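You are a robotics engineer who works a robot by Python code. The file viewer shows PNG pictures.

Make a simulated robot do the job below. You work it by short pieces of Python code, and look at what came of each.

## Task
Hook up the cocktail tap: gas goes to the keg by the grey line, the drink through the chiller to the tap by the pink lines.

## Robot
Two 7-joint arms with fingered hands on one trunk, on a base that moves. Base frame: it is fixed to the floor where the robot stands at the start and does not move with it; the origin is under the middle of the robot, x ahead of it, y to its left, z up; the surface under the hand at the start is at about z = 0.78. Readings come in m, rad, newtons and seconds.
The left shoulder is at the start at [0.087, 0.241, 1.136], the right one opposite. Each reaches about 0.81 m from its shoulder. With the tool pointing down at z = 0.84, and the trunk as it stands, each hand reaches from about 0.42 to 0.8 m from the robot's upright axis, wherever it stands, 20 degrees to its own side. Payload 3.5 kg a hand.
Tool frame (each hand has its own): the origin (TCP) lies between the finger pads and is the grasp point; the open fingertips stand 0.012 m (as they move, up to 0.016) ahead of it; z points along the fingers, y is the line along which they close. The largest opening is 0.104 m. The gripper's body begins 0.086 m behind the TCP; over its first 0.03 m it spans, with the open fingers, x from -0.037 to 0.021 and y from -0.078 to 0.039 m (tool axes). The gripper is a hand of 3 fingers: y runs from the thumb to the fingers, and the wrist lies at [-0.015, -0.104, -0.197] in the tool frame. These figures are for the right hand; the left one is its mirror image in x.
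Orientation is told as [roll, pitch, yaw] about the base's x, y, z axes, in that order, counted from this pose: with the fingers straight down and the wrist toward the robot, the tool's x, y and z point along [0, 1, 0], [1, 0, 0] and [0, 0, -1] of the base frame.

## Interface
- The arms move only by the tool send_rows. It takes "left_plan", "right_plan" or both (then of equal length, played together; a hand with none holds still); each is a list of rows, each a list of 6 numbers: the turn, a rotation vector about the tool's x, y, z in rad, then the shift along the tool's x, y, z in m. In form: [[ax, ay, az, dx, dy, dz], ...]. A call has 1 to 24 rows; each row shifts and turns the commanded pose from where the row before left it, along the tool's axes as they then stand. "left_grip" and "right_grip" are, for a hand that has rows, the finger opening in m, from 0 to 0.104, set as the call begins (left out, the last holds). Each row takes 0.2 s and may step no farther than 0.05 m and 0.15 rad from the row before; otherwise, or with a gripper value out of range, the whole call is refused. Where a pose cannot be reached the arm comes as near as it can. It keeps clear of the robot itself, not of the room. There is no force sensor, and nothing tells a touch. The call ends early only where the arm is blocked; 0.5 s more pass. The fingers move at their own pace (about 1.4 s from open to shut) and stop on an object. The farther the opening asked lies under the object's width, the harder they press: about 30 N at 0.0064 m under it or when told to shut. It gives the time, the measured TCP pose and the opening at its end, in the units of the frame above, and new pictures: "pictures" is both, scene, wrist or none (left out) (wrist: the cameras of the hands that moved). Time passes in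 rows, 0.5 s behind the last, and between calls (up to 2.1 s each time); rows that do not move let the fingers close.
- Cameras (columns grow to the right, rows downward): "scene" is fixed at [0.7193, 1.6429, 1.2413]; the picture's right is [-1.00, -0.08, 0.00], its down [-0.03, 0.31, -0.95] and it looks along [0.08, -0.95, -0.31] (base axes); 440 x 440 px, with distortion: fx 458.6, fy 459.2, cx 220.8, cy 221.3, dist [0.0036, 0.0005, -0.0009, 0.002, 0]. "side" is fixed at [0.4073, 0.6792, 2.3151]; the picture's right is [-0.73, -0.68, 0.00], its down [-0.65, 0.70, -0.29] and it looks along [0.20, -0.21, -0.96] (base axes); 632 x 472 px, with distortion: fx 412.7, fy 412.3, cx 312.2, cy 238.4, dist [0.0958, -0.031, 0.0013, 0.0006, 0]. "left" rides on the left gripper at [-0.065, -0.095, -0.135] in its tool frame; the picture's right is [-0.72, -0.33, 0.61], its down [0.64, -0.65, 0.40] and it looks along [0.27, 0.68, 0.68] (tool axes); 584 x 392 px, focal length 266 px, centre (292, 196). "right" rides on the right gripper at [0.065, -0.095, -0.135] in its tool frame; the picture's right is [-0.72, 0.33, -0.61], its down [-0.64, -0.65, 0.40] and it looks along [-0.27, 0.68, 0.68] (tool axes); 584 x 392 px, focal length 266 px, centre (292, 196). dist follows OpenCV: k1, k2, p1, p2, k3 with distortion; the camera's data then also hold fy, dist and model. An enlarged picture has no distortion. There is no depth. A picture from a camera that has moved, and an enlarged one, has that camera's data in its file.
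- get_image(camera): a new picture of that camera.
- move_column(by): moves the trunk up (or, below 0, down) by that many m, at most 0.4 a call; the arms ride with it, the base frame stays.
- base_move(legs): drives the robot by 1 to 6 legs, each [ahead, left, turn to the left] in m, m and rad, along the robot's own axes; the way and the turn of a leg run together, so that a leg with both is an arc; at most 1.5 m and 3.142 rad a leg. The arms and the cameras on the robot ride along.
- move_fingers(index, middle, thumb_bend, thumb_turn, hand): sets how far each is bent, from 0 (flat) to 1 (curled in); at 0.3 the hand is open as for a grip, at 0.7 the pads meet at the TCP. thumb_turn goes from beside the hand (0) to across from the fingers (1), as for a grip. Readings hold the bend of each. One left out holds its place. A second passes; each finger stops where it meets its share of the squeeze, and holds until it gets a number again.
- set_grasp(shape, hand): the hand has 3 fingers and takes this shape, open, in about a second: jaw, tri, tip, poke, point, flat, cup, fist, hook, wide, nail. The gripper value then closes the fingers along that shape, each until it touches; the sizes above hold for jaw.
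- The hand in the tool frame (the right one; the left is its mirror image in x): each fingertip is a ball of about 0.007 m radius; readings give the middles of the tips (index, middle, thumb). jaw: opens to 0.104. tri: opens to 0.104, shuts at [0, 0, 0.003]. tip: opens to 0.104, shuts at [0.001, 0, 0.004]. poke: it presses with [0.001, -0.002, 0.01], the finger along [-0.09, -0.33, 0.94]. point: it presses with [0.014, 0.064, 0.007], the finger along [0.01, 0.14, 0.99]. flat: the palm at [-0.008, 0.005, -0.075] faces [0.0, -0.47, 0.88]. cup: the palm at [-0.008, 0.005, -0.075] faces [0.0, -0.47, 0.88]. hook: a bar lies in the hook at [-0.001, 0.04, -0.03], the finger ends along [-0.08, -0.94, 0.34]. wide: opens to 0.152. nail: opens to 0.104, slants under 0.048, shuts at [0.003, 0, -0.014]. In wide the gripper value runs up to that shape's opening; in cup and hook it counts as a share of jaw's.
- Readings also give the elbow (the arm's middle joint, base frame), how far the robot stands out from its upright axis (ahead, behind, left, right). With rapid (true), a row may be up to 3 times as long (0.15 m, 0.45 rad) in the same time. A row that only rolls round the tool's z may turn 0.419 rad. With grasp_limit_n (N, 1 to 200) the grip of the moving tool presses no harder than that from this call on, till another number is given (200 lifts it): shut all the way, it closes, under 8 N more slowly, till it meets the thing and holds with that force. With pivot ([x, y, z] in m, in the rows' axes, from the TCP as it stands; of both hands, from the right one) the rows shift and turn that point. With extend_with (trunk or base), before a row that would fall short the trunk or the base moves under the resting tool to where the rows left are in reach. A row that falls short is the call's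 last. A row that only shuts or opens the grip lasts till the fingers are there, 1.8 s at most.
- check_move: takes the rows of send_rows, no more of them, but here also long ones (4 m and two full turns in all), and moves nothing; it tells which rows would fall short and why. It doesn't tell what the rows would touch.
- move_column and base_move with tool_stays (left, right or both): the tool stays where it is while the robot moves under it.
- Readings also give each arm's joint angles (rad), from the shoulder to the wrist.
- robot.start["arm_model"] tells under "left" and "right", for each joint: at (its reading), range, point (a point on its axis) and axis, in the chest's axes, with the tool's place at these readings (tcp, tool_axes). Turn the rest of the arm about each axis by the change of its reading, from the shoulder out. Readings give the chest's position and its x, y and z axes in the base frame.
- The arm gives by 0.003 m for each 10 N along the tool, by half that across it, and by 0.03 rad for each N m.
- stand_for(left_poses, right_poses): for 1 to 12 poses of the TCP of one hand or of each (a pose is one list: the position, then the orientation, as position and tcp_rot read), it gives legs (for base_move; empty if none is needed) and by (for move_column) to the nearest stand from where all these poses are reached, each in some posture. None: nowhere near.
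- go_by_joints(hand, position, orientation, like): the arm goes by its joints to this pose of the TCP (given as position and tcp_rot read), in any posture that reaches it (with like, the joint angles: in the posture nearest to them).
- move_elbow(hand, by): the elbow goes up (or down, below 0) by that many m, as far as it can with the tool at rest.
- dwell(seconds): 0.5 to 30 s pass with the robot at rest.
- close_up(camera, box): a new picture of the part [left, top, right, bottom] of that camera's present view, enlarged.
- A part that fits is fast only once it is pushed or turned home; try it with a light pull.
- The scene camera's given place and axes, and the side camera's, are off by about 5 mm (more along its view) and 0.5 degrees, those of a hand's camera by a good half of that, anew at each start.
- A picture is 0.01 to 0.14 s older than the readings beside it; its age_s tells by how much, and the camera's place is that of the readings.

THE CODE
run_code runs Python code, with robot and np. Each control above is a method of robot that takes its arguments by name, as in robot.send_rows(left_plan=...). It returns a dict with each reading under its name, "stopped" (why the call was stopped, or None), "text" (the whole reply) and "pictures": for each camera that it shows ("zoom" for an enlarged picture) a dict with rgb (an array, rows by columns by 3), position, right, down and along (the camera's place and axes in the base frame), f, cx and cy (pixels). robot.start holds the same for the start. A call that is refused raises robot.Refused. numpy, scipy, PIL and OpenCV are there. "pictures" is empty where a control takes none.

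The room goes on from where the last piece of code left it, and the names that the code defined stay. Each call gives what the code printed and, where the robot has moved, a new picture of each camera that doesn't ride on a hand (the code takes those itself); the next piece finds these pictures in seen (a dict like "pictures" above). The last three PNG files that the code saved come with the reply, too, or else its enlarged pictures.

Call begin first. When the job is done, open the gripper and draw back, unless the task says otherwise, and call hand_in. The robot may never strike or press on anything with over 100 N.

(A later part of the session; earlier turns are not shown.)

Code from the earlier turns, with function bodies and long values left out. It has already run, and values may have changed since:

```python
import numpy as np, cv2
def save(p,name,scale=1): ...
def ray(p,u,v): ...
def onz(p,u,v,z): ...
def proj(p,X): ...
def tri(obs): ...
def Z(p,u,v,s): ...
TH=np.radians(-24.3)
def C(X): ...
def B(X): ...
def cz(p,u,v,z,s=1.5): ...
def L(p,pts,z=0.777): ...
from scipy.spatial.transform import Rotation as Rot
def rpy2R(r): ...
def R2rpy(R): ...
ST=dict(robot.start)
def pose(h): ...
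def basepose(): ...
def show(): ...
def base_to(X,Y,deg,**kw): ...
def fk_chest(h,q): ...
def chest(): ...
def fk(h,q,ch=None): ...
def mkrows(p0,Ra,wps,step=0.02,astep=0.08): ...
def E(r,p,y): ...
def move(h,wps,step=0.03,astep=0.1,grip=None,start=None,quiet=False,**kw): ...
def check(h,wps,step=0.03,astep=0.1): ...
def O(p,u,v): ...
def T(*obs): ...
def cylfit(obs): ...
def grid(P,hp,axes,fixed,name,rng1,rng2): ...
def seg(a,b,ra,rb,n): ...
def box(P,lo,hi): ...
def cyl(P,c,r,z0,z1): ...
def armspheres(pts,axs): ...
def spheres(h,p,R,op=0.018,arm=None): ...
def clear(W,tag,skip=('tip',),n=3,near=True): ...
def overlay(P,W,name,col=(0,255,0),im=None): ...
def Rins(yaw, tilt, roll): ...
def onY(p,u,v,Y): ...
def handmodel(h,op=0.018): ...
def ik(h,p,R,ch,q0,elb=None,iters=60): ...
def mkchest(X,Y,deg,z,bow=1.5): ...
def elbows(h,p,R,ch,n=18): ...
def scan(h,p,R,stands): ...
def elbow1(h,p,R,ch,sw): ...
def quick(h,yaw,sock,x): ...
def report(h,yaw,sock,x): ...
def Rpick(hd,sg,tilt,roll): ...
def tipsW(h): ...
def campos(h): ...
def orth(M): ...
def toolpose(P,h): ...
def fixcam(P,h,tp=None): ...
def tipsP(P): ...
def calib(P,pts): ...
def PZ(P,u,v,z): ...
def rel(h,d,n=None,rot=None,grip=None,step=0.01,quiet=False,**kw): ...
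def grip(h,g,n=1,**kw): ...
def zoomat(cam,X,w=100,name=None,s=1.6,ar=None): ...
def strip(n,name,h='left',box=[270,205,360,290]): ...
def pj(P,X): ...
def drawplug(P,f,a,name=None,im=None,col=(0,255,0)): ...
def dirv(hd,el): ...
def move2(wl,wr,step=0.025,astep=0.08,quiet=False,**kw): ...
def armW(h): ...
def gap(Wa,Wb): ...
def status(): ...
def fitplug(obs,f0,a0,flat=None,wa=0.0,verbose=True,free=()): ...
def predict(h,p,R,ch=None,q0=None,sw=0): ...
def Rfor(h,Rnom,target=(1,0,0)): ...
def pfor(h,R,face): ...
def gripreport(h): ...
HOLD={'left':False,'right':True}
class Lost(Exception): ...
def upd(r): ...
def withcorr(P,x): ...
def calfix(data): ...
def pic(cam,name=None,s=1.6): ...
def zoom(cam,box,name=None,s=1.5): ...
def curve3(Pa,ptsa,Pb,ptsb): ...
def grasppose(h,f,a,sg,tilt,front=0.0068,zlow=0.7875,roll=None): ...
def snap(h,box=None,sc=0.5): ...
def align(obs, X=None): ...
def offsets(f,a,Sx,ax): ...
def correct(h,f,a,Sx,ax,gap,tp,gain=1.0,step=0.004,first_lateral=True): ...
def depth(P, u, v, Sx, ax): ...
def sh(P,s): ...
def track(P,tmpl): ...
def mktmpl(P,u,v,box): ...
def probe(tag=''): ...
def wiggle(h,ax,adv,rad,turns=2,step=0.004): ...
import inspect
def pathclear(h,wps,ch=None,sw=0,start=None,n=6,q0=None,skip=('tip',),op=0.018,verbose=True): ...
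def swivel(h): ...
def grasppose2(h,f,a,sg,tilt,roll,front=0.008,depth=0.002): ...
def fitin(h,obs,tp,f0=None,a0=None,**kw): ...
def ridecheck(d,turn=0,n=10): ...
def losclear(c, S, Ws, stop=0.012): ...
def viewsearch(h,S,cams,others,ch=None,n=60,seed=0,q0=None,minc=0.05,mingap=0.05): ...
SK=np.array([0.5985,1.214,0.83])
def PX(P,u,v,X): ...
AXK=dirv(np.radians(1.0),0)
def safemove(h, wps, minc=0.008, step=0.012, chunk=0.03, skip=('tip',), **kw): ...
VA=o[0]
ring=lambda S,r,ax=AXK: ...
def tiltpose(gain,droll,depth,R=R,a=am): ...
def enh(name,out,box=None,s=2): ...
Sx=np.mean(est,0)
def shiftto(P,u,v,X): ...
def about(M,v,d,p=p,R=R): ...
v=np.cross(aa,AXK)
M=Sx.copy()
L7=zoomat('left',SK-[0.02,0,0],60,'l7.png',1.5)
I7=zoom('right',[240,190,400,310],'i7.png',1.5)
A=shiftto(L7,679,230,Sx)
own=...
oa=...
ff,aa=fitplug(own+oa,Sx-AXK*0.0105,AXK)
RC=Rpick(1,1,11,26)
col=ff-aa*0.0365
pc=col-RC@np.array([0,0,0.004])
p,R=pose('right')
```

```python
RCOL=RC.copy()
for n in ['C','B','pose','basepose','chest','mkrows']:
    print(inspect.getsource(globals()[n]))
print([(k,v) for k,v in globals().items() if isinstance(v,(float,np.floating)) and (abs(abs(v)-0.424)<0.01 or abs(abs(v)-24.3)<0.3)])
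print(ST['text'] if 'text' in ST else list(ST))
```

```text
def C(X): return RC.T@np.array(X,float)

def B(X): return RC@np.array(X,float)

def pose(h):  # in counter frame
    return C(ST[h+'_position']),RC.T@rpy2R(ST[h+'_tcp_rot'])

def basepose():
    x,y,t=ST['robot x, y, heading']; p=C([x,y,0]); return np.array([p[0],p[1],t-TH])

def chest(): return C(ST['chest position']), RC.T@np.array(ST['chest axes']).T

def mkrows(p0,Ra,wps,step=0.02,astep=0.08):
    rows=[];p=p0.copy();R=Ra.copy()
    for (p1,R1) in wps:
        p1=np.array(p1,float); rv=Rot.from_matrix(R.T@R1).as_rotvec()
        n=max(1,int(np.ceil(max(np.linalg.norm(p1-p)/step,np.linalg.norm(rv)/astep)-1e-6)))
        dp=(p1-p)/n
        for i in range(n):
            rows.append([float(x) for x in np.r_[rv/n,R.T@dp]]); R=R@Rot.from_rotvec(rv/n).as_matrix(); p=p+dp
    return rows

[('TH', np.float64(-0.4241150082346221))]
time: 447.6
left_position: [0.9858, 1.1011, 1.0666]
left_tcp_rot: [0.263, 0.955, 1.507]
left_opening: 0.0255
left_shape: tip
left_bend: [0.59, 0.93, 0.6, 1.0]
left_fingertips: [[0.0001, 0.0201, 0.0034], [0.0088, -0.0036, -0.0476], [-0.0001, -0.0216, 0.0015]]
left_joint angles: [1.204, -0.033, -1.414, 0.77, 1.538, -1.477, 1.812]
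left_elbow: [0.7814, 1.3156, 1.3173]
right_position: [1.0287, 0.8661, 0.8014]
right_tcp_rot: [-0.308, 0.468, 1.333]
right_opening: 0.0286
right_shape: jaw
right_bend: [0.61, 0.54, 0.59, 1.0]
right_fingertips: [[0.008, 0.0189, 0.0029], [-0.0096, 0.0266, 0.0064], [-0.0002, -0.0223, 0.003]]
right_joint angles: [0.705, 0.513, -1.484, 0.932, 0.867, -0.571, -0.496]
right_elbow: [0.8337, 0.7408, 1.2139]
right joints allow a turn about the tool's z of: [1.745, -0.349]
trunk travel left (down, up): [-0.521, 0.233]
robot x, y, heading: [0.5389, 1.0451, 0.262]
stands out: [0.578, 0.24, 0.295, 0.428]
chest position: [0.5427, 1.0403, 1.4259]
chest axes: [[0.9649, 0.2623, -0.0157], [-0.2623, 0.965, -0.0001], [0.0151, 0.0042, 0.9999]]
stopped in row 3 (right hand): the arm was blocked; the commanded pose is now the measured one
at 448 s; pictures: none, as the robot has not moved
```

```python
RC=Rot.from_euler('z',TH).as_matrix(); RC_SAFE=RC.copy()
print(basepose(),pose('left')[0],VA[2]); print(pose('right')); print(tipsW('right')); status()
print(clear(*armW('right'),skip=(),n=6))
L8=zoomat('left',SK-[0.02,0,0],90,'l8.png',1.5)
I8=pic('right','i8.png',2)
Z=zoomat('side',[0.55,1.2,0.9],120,'z.png',1.4)
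```

```text
[0.0611 1.1743 0.6861] [0.4453 1.4092 1.0666] [0.4463 1.4103 1.0671]
(array([0.5811, 1.2127, 0.8014]), array([[-0.9111, -0.1653,  0.3775],
       [-0.3109,  0.877 , -0.3663],
       [-0.2706, -0.4511, -0.8505]]))
[[0.5718 1.2257 0.7882 0.007 ]
 [0.5879 1.2367 0.7866 0.007 ]
 [0.5861 1.1921 0.809  0.007 ]]
L [(0.0694, 'chiller', 'finger'), (0.1483, 'glasses', 'finger')] R [(0.0026, 'counter', 'finger'), (0.003, 'kegbase', 'finger')] arms gap 0.172
[(0.001, 'kegbase', 'tip'), (0.0018, 'counter', 'tip'), (0.0177, 'keg', 'wrist'), (0.0181, 'tower', 'fore'), (0.0207, 'chiller', 'wrist'), (0.0334, 'valve', 'fore')]
at 448 s; pictures: l8.png, i8.png, z.png
```

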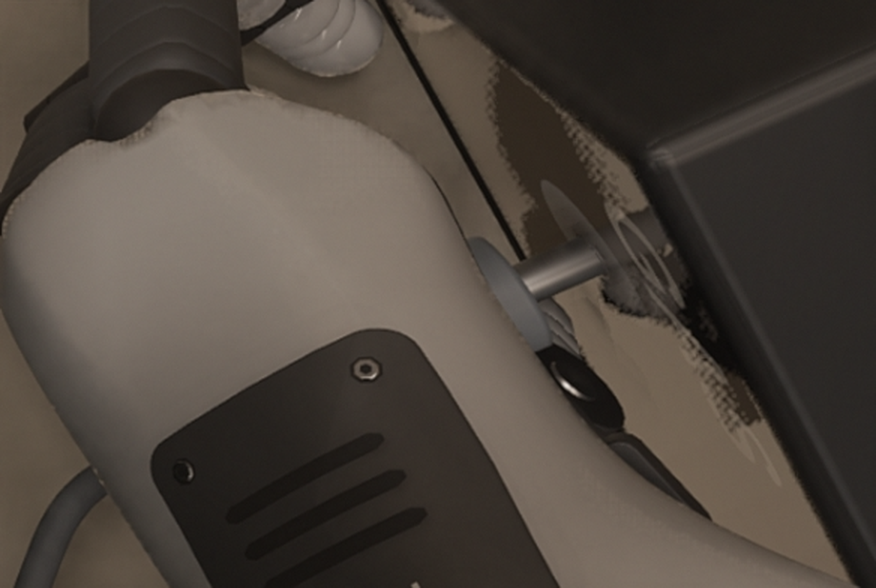

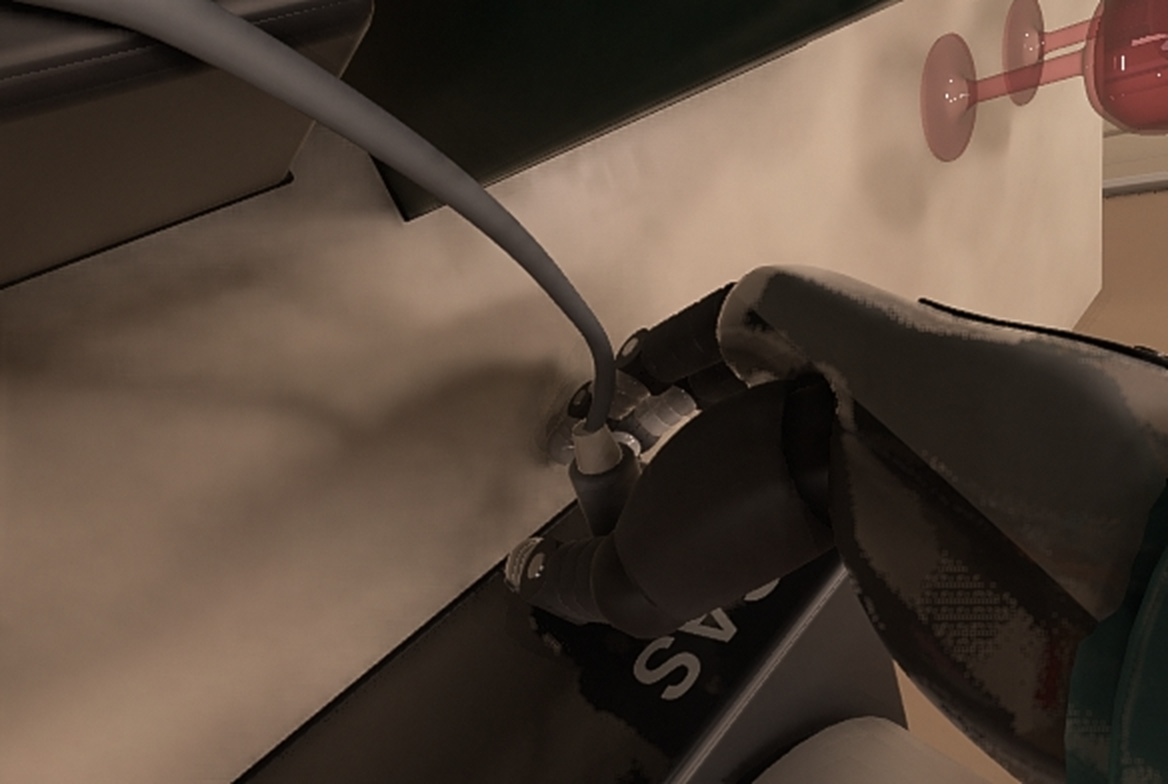

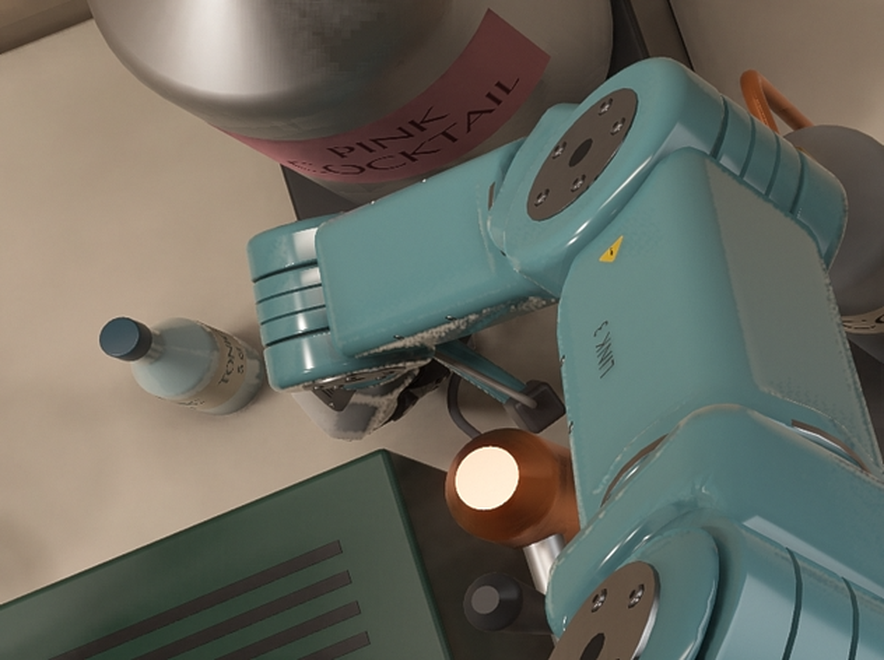

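```python
import types
used=set()
def _names(co):
    s=set(co.co_names)
    for c in co.co_consts:
        if isinstance(c,types.CodeType): s|=_names(c)
    return s
for k,fn in list(globals().items()):
    if isinstance(fn,types.FunctionType) and fn.__globals__ is globals(): used|={n for n in _names(fn.__code__) if n in globals()}
print(sorted(used))
_mkrows0=mkrows
def mkrows(p0,Ra,wps,step=0.02,astep=0.08):
    assert np.allclose(RC,Rot.from_euler('z',-0.4241150082346221).as_matrix()), 'frame matrix changed'
    assert all(0.775<w[0][2]<1.6 for w in wps) and 0.775<p0[2]<1.6, 'height out of range'
    return _mkrows0(p0,Ra,wps,step,astep)
rel('right',[-0.003,0,0.008],n=2,grip=0.036)
rel('right',[-0.005,0.001,0.022],n=4); status(); print(tipsW('right'))
L8=zoomat('left',SK-[0.02,0,0],60,'l8.png',1.5)
I8=zoom('right',[240,190,400,310],'i8.png',1.5)
```

```text
['AG', 'AM', 'AXK', 'B', 'C', 'CAMT', 'DC', 'E', 'FIX', 'HM', 'HOLD', 'INH', 'Image', 'KOBS', 'Lost', 'MOUNT', 'O', 'OBS', 'PINL', 'PINR', 'PLn', 'PR', 'R0', 'R2rpy', 'RC', 'Rins', 'Rot', 'Rpick', 'SG', 'SOCK', 'ST', 'Slerp', 'Sx', 'T', 'TG', 'TH', 'TIPS', '_hm', '_names', '_pic', '_upd', '_zoom', 'armW', 'armspheres', 'basepose', 'c_', 'chest', 'clear', 'cv2', 'cz', 'depth', 'dirv', 'elbow1', 'elbows', 'fitplug', 'fixcam', 'fk', 'fk_chest', 'gap', 'gripreport', 'handmodel', 'ik', 'least_squares', 'mkchest', 'mkrows', 'move', 'np', 'onz', 'orth', 'pic', 'pj', 'pose', 'predict', 'proj', 'ray', 'robot', 'rpy2R', 'save', 'seg', 'sh', 'shiftS', 'show', 'spheres', 'swivel', 'tipsP', 'toolpose', 'track', 'tri', 'types', 'upd', 'withcorr', 'x', 'zoom']
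right at [0.5785 1.2117 0.8077] err mm [-0.4  1.   1.7] rot err 0.58 open 0.0366 q [ 0.71  0.54 -1.48  0.99  0.84 -0.6  -0.46]
right at [0.5704 1.2144 0.8244] err mm [ 3.1 -1.7  5.3] rot err 0.25 open 0.0369 q [ 0.71  0.6  -1.47  1.13  0.77 -0.67 -0.38]
L [(0.0672, 'chiller', 'finger'), (0.1458, 'glasses', 'finger')] R [(0.0138, 'kegbase', 'finger'), (0.0211, 'chiller', 'flange')] arms gap 0.163
[[0.5619 1.2339 0.8073 0.007 ]
 [0.5773 1.2377 0.8121 0.007 ]
 [0.5754 1.1905 0.834  0.007 ]]
at 450 s; pictures: scene, side, l8.png, i8.png
```

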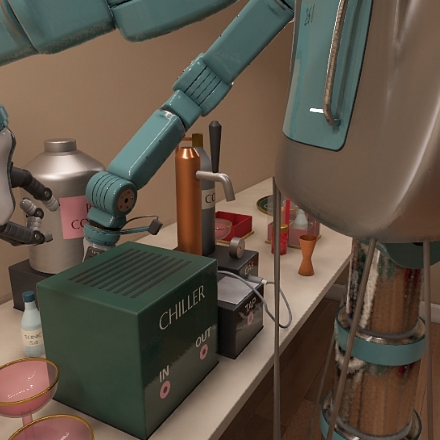

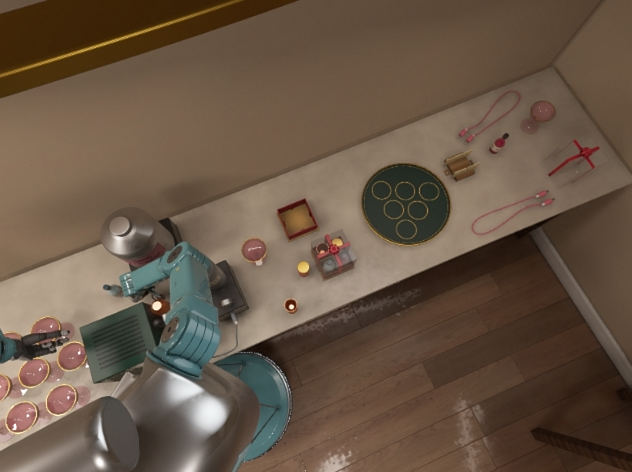

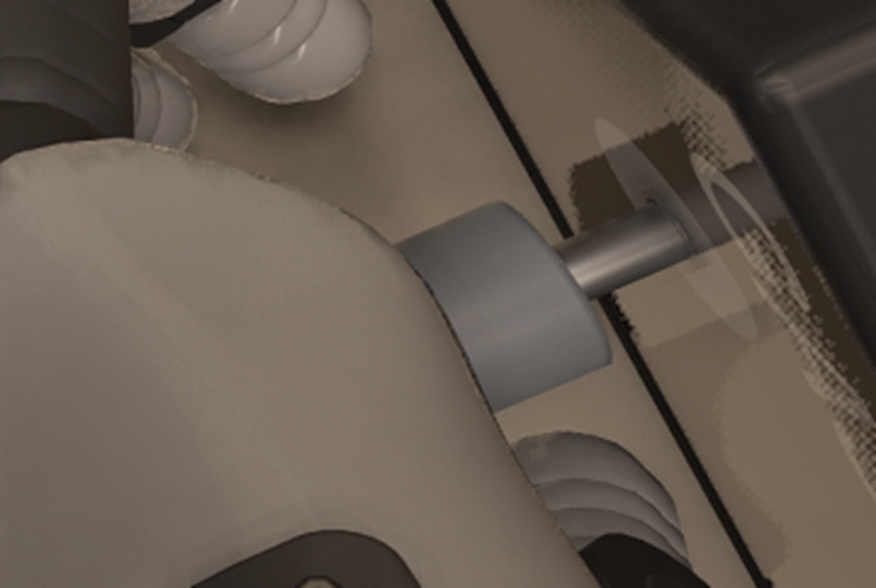

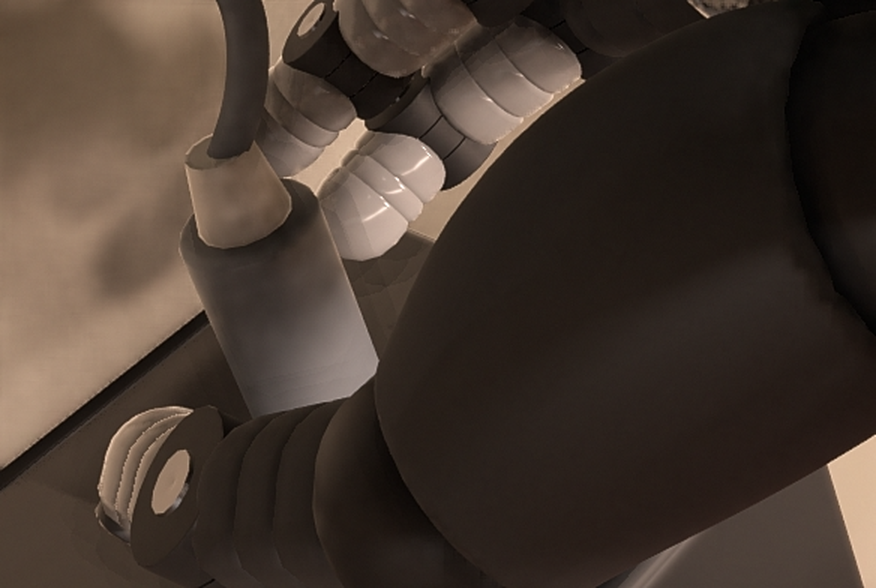

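```python
p,R=pose('right')
ok=safemove('right',[(p+[-0.003,0.002,0.02],R),(np.array([0.56,1.216,0.875]),RCOL)],step=0.008)
print(ok,pose('right')[0],clear(*spheres('right',*pose('right'),op=0.104),skip=(),n=4))
print(pc,clear(*predict('right',pc,RCOL,None,None,swivel('right')[1])[2:],n=4))
I8=pic('right','i8.png',2)
```

```text
[0.5687 1.2176 0.8454] [(0.0156, 'kegbase', 'finger'), (0.0238, 'tower', 'cam')] sw 0 open 0.0365
[0.5643 1.2156 0.8592] [(0.0177, 'kegbase', 'finger'), (0.024, 'keg', 'wrist')] sw -4 open 0.0365
[0.5597 1.2173 0.876 ] [(0.0202, 'kegbase', 'finger'), (0.0244, 'keg', 'wrist')] sw -4 open 0.0365
True [0.5597 1.2173 0.876 ] [(0.024, 'kegbase', 'tip'), (0.0304, 'tower', 'cam'), (0.0309, 'chiller', 'palm'), (0.0337, 'keg', 'wrist')]
[0.5493 1.2162 0.8359] [(0.0157, 'chiller', 'cam'), (0.0221, 'tower', 'cam'), (0.0298, 'keg', 'wrist'), (0.0305, 'kegbase', 'finger')]
at 453 s; pictures: scene, side, i8.png
```

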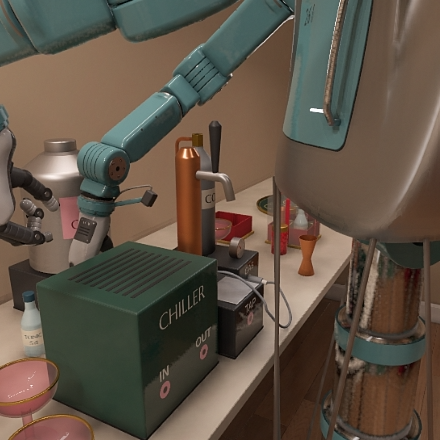

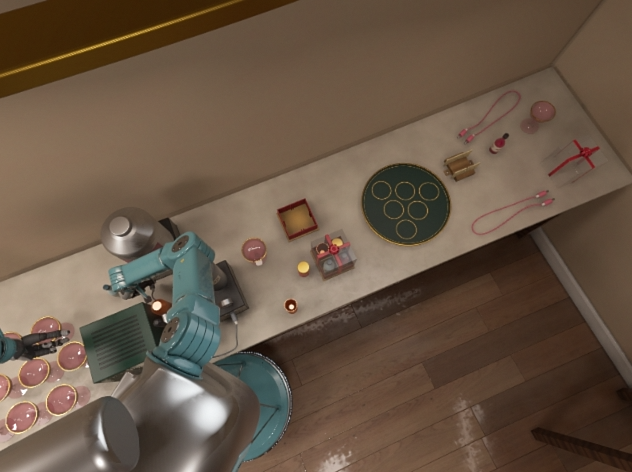

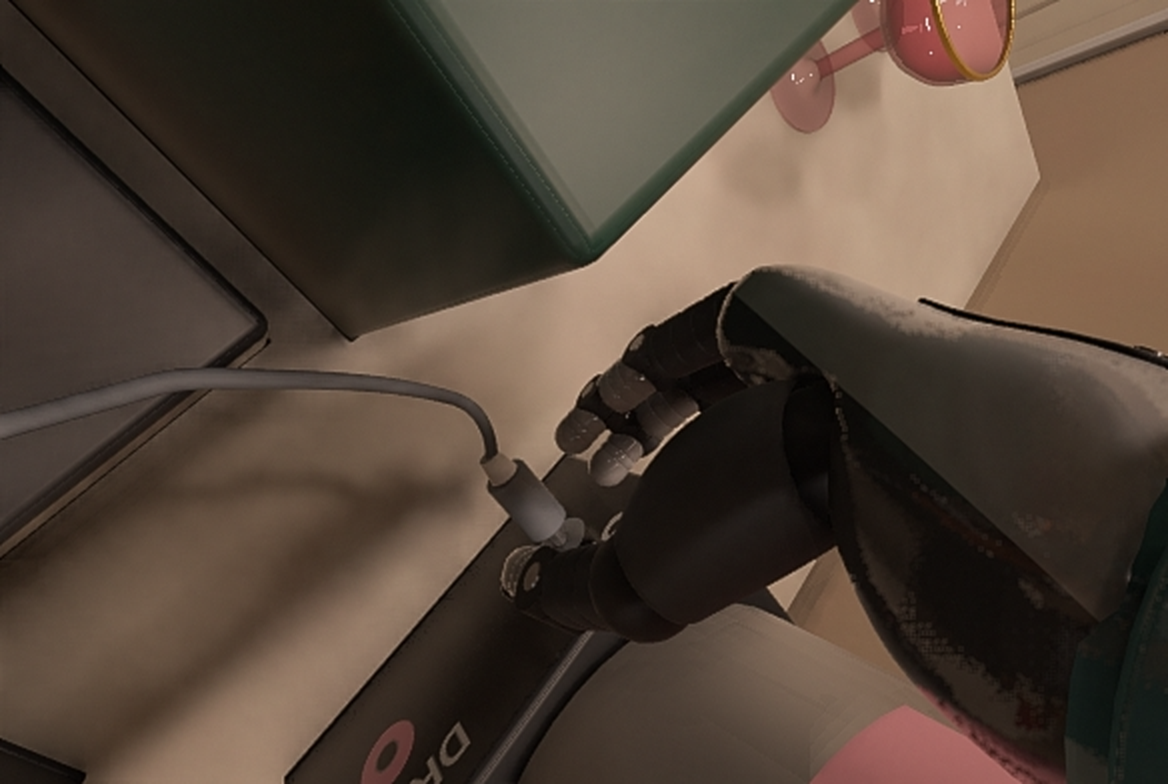

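```python
upd(robot.set_grasp(shape='tip',hand='right'))
grip('right',0.03,1)
ok=safemove('right',[(pc+[-0.002,0.006,0.015],RCOL),(pc+[-0.002,0,0],RCOL)],step=0.008)
print(tipsW('right'))
I9=zoom('right',[240,190,400,310],'i9.png',1.5)
L9=zoomat('left',SK-[0.03,0,0],70,'l9.png',1.5)
```

```text
right open 0.027 tips [[0.0008, 0.0201, 0.0033], [-0.0092, -0.0044, -0.0471], [-0.0001, -0.0219, 0.0029]] bend [0.6, 0.93, 0.6, 1.0]
[0.5471 1.2218 0.8511] [(0.0166, 'chiller', 'palm'), (0.0247, 'tower', 'cam')] sw -6 open 0.027
[0.5464 1.2172 0.8346] [(0.0128, 'chiller', 'cam'), (0.021, 'tower', 'cam')] sw -8 open 0.027
[[0.5462 1.2343 0.8216 0.007 ]
 [0.5462 1.2343 0.8797 0.007 ]
 [0.5478 1.1951 0.8419 0.007 ]]
at 458 s; pictures: scene, side, i9.png, l9.png
```

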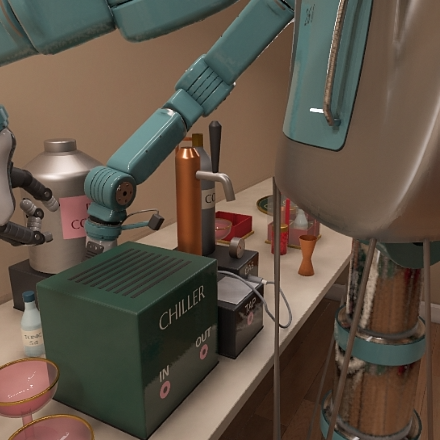

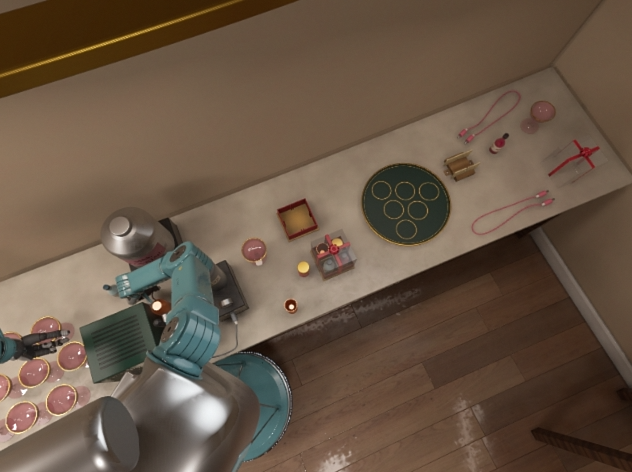

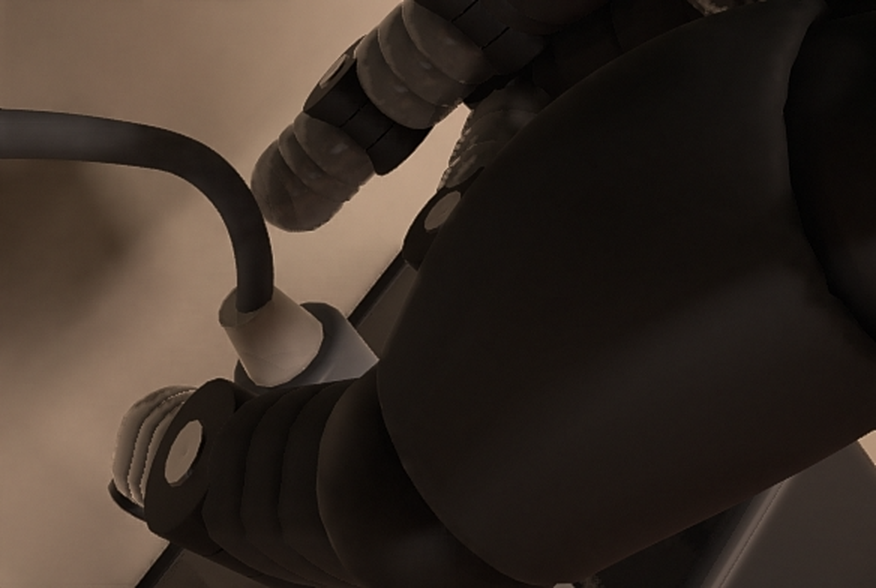

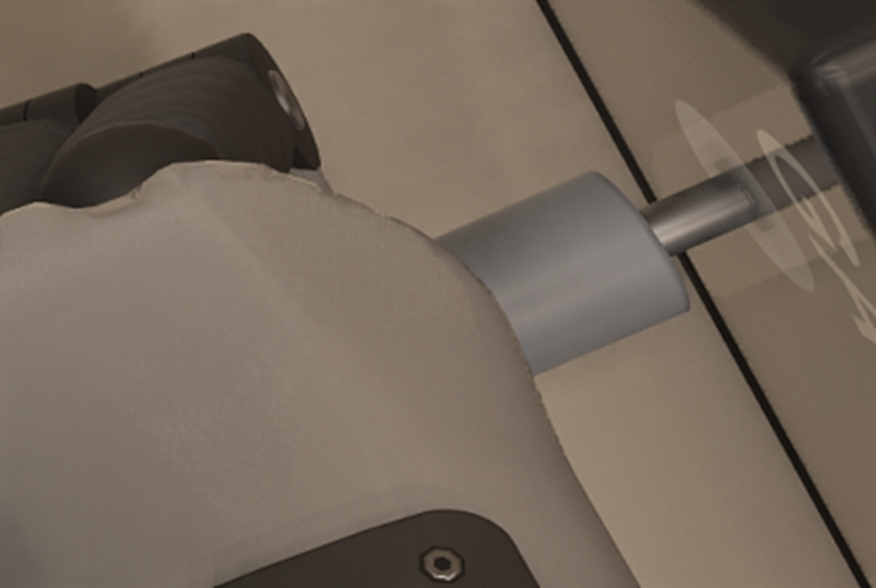

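```python
own=[(I9,'b',350,322),(I9,'b',375,355),(I9,'rc',320,302),(I9,'rc',236,368),(I9,-0.039,244,306)]
oa=[(L9,'b',445,238),(L9,'b',585,173),(L9,'b',540,375),(L9,'b',682,314),(L9,'fc',642,210),(L9,'fc',682,278),(L9,'p',648,207),(L9,'p',715,177),(L9,'p',680,253),(L9,'p',750,221)]
ff,aa=fitplug(own+oa,ff,aa,free=(L9,)); print('collar',ff-aa*0.0365)
f1,a1=fitplug(own+oa,ff,aa); print('collar',f1-a1*0.0365)
t=tipsW('right')[:,:3]; mid=(t[0]+t[2])/2; print('tips mid',mid)
overlay(I9,np.array([mid,mid+[0.001,0,0]]),'d.png') if False else None
drawplug(I9,ff,aa,'d3.png')
```

```text
face [0.5838 1.2123 0.8338] axis [ 0.9976 -0.0169 -0.0668] heading -1.0 elev -3.8 rms mm 0.09 shift [[-5.752   6.7894  9.9001]]
collar [0.5473 1.2129 0.8362]
face [0.5868 1.2115 0.8319] axis [ 0.9972 -0.0596 -0.0455] heading -3.4 elev -2.6 rms mm 0.71 shift []
collar [0.5504 1.2137 0.8335]
tips mid [0.547  1.2147 0.8317]
at 458 s; pictures: d3.png
```

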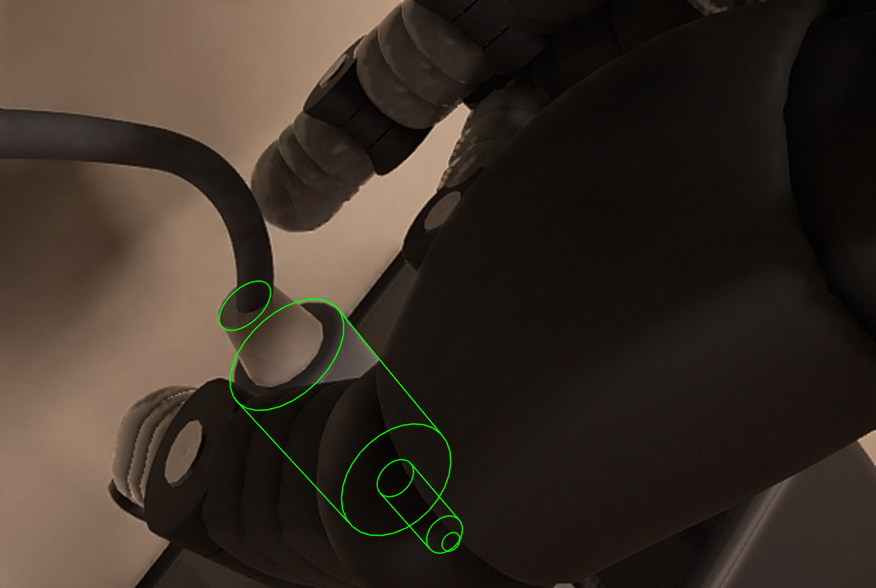

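```python
move('right',[(I9['tp'][0]+[0.002,-0.001,0.0022],I9['tp'][1])],start=I9['tp'],step=0.002)
grip('right',0.0,1,grasp_limit_n=12)
upd(robot.dwell(seconds=0.5)); print(ST['right_opening'],ST['right_fingertips'],pose('right')[0])
I9=zoom('right',[240,190,400,310],'i9.png',1.2)
wiggle('right',AXK,0.005,0.0015,turns=1)
L9=zoomat('left',SK-[0.02,0,0],60,'l9.png',1.5)
I10=zoom('right',[240,190,400,310],'i10.png',1.2)
```

```text
right at [0.5517 1.2161 0.8364] err mm [-2.8 -0.2 -0.4] rot err 0.1 open 0.027 q [ 0.69  0.61 -1.39  1.2   0.81 -0.78 -0.2 ]
right open 0.0041 tips [[0.0007, 0.009, 0.0032], [-0.0094, -0.0028, -0.051], [-0.0006, -0.011, 0.003]] bend [0.67, 0.96, 0.68, 1.0]
0.0033 [[0.0007, 0.009, 0.0032], [-0.0089, -0.0031, -0.0566], [0.0003, -0.0096, 0.0026]] [0.5512 1.2162 0.8363]
wiggle 0.005 0.0015 moved [1.2 1.3 1. ] 0.0022 [[0.0014, 0.0077, 0.0034], [-0.0095, -0.0024, -0.059], [0.0004, -0.0117, 0.003]]
at 463 s; pictures: scene, side, i9.png, l9.png, i10.png
```

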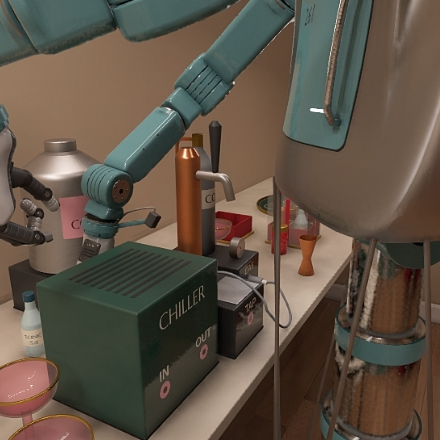

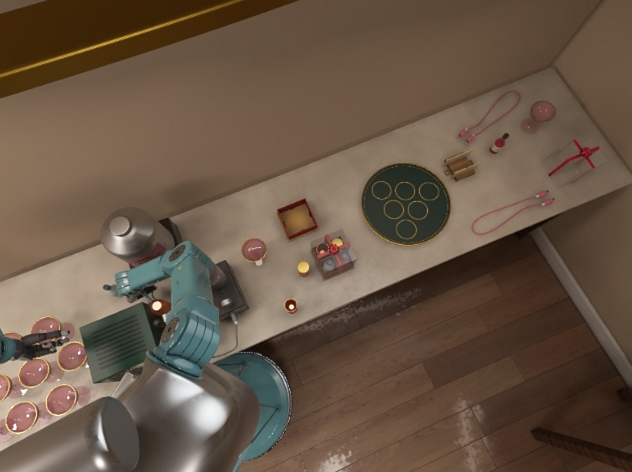

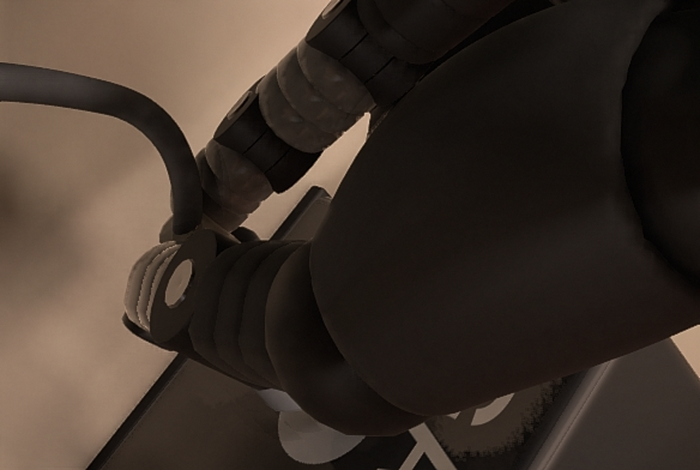

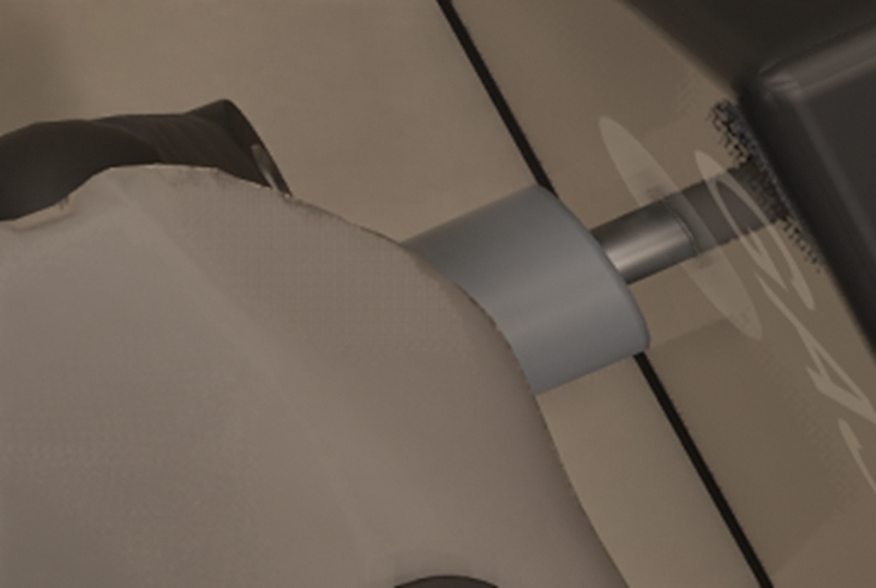

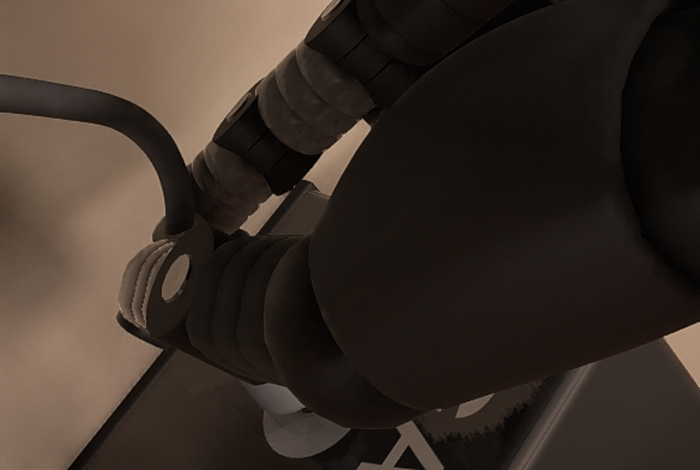

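```python
wiggle('right',AXK,0.003,0.0025,turns=2); print(pose('right')[0])
L9=zoomat('left',SK-[0.02,0,0],60,'l9.png',1.2)
wiggle('right',AXK,0.002,0.0025,turns=2); print(pose('right')[0])
L10=zoomat('left',SK-[0.02,0,0],60,'l10.png',1.2)
I10=zoom('right',[240,190,400,310],'i10.png',1.2); status()
```

```text
wiggle 0.003 0.0025 moved [ 2.9 -1.  -1. ] 0.0025 [[0.0006, 0.0092, 0.0049], [-0.0095, -0.0024, -0.059], [0.0012, -0.0096, 0.0025]]
[0.5552 1.2164 0.8363]
wiggle 0.002 0.0025 moved [-0.1 -0.9  0.7] 0.0026 [[0.0006, 0.0092, 0.0049], [-0.0095, -0.0024, -0.059], [0.0012, -0.0096, 0.0025]]
[0.5551 1.2155 0.837 ]
L [(0.067, 'chiller', 'finger'), (0.1456, 'glasses', 'finger')] R [(0.02, 'chiller', 'cam'), (0.0217, 'keg', 'wrist')] arms gap 0.156
at 471 s; pictures: scene, side, l9.png, l10.png, i10.png
```

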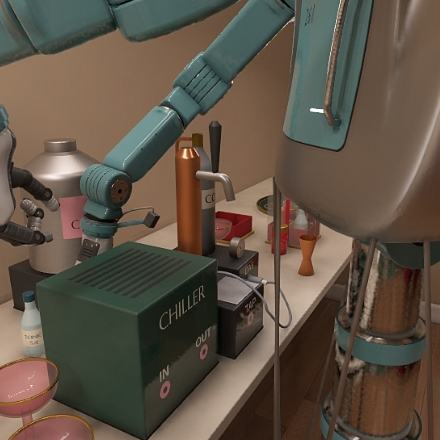

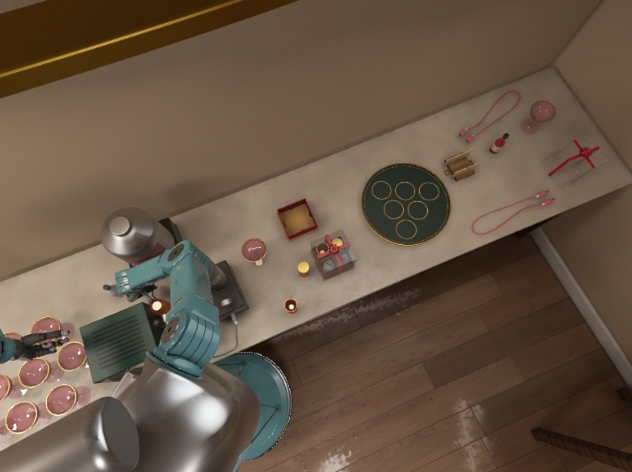

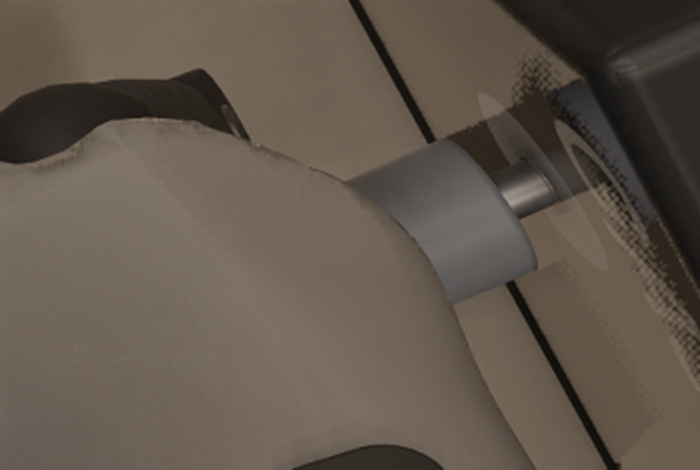

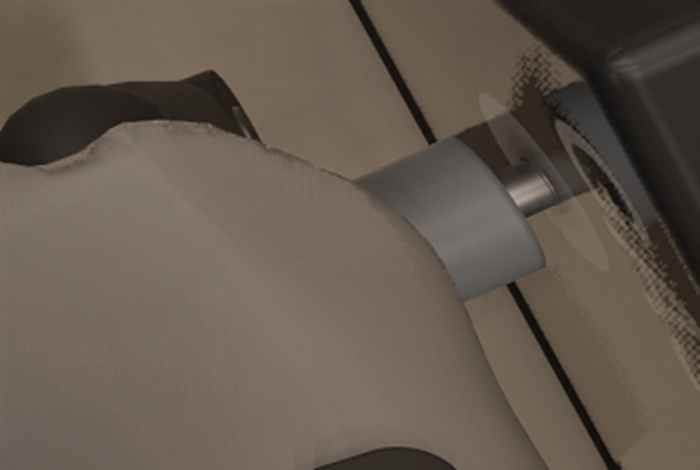

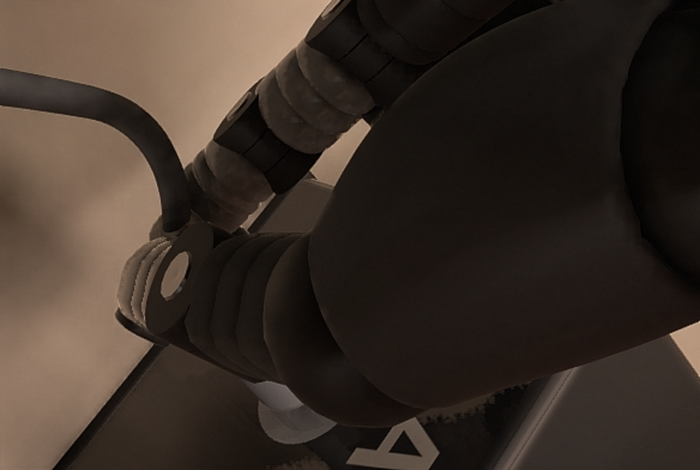

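```python
wiggle('right',AXK,0.001,0.0035,turns=2); print(pose('right')[0])
L9=zoomat('left',SK-[0.02,0,0],60,'l9.png',1.2)
wiggle('right',AXK,0.001,0.0035,turns=2); print(pose('right')[0])
L10=zoomat('left',SK-[0.02,0,0],60,'l10.png',1.2)
I10=zoom('right',[240,190,400,310],'i10.png',1.2); status()
```

```text
wiggle 0.001 0.0035 moved [ 1.9  0.2 -0.5] 0.0023 [[0.0006, 0.0092, 0.0049], [-0.0095, -0.0024, -0.059], [0.0016, -0.0094, 0.0021]]
[0.557  1.2157 0.8365]
wiggle 0.001 0.0035 moved [1.3 2.5 0.7] 0.0028 [[0.0012, 0.0087, 0.0039], [-0.0095, -0.0024, -0.059], [0.0016, -0.0094, 0.0021]]
[0.5582 1.2183 0.8372]
L [(0.0681, 'chiller', 'finger'), (0.1467, 'glasses', 'finger')] R [(0.0204, 'keg', 'wrist'), (0.0212, 'chiller', 'cam')] arms gap 0.156
at 479 s; pictures: scene, side, l9.png, l10.png, i10.png
```

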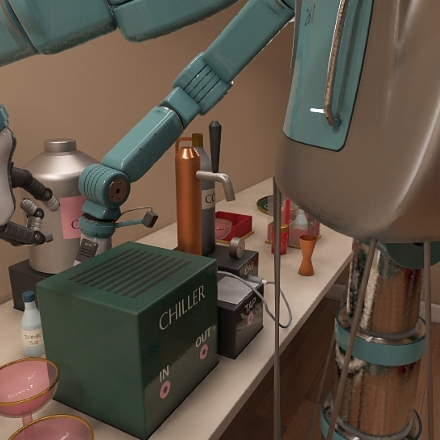

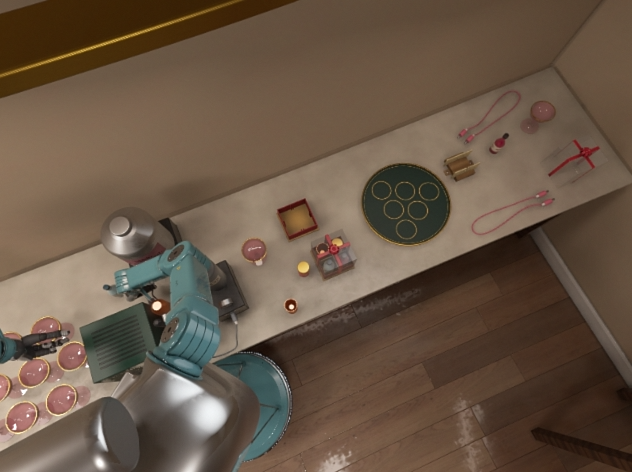

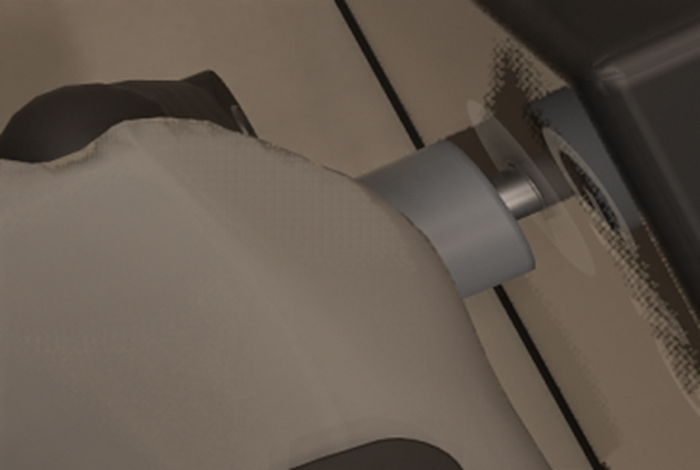

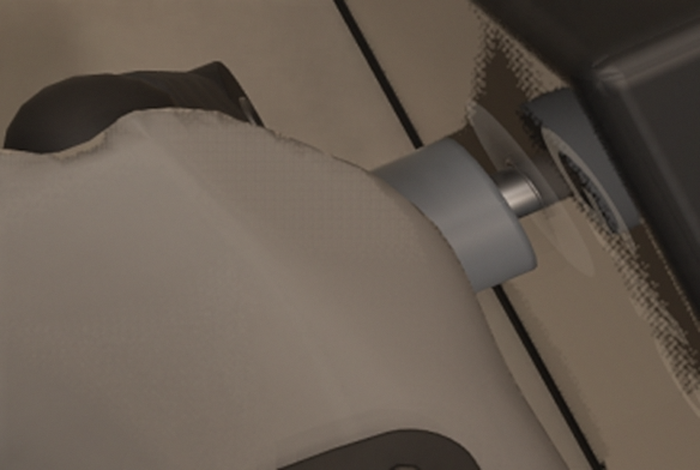

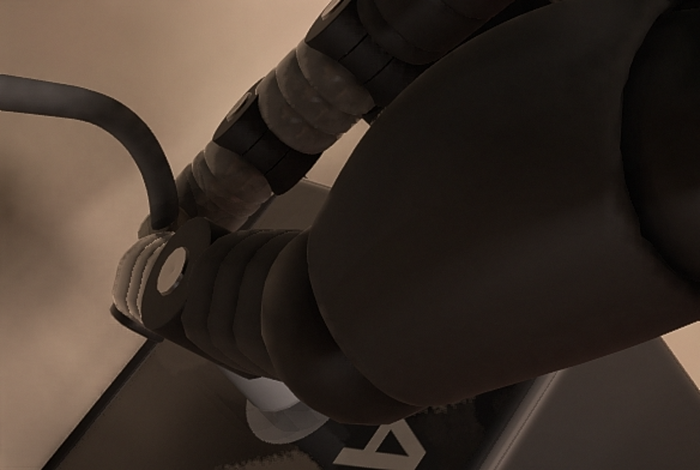

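```python
rel('right',-AXK*0.007,n=3)
grip('right',0.022,1)
print(pose('right')[0],tipsW('right'))
I9=zoom('right',[240,190,400,310],'i9.png',1.5)
L9=zoomat('left',SK-[0.02,0,0],60,'l9.png',1.5)
```

```text
right at [0.5564 1.2161 0.8378] err mm [-5.2  2.  -0.6] rot err 0.46 open 0.0025 q [ 0.7   0.61 -1.39  1.18  0.83 -0.77 -0.22]
right open 0.0206 tips [[0.0003, 0.0177, 0.0046], [-0.0079, -0.0036, -0.0474], [-0.0001, -0.0199, 0.0028]] bend [0.61, 0.93, 0.62, 1.0]
[0.5533 1.2165 0.8376] [[0.5537 1.2304 0.8257 0.007 ]
 [0.5518 1.2344 0.8823 0.007 ]
 [0.5542 1.1974 0.8439 0.007 ]]
at 481 s; pictures: scene, side, i9.png, l9.png
```

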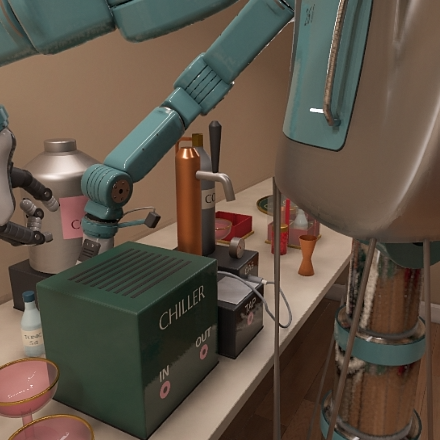

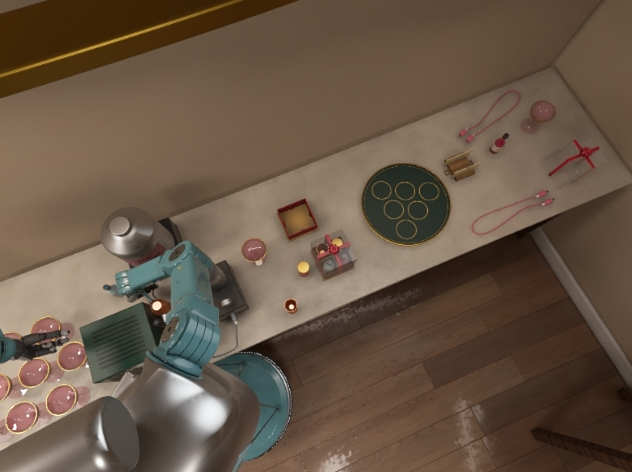

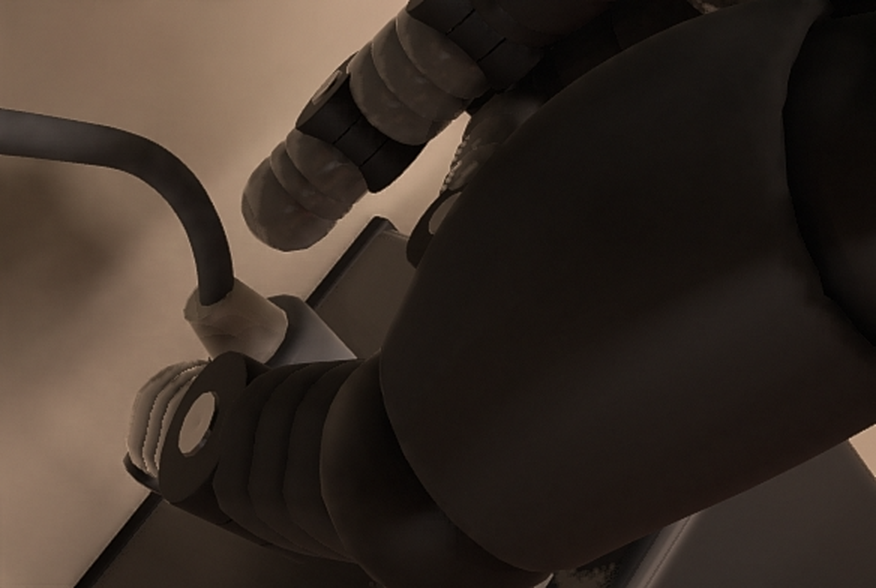

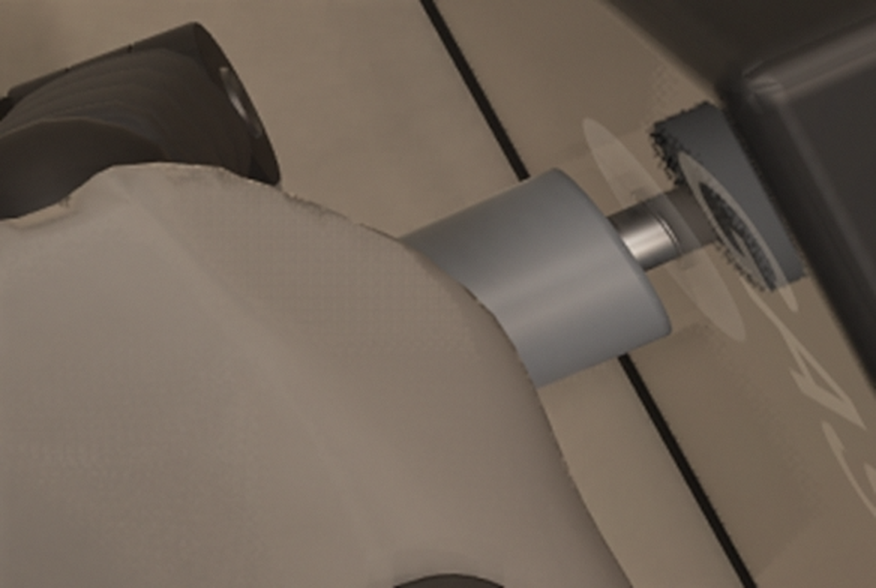

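```python
A=shiftto(L9,665,229,Sx)
own=[(I9,'b',312,309),(I9,'b',352,354),(I9,'rc',285,295),(I9,-0.039,208,302)]
oa=[(A,'b',410,234),(A,'b',547,170),(A,'b',542,385),(A,'b',662,337),(A,'fc',606,215),(A,'fc',655,292),(A,'p',612,216),(A,'p',640,205),(A,'p',650,268),(A,'p',675,257)]
ff,aa=fitplug(own+oa,Sx-AXK*0.005,AXK); offsets(ff,aa,Sx,AXK); print('collar',ff-aa*0.0365,'ideal',Sx-AXK*0.0415)
f1,a1=fitplug(oa,ff,aa,wa=0.0)
t=tipsW('right')[:,:3]; mid=(t[0]+t[2])/2; print('tips mid',mid)
drawplug(I9,ff,aa,'d3.png'); drawplug(A,ff,aa,'d1.png'); drawplug(A,Sx-AXK*0.005,AXK,'d2.png')
```

```text
face [0.5931 1.2121 0.8307] axis [0.9989 0.0036 0.0469] heading 0.2 elev 2.7 rms mm 0.4 shift []
gap mm -11.6 lateral mm [-0.   0.8  1.8] angle deg [-0.   2.7  0.8]
collar [0.5566 1.212  0.829 ] ideal [0.5565 1.2105 0.8296]
face [0.594  1.2077 0.8246] axis [ 0.9981 -0.0286 -0.0548] heading -1.6 elev -3.1 rms mm 0.12 shift []
tips mid [0.554  1.2139 0.8348]
at 481 s; pictures: d3.png, d1.png, d2.png
```

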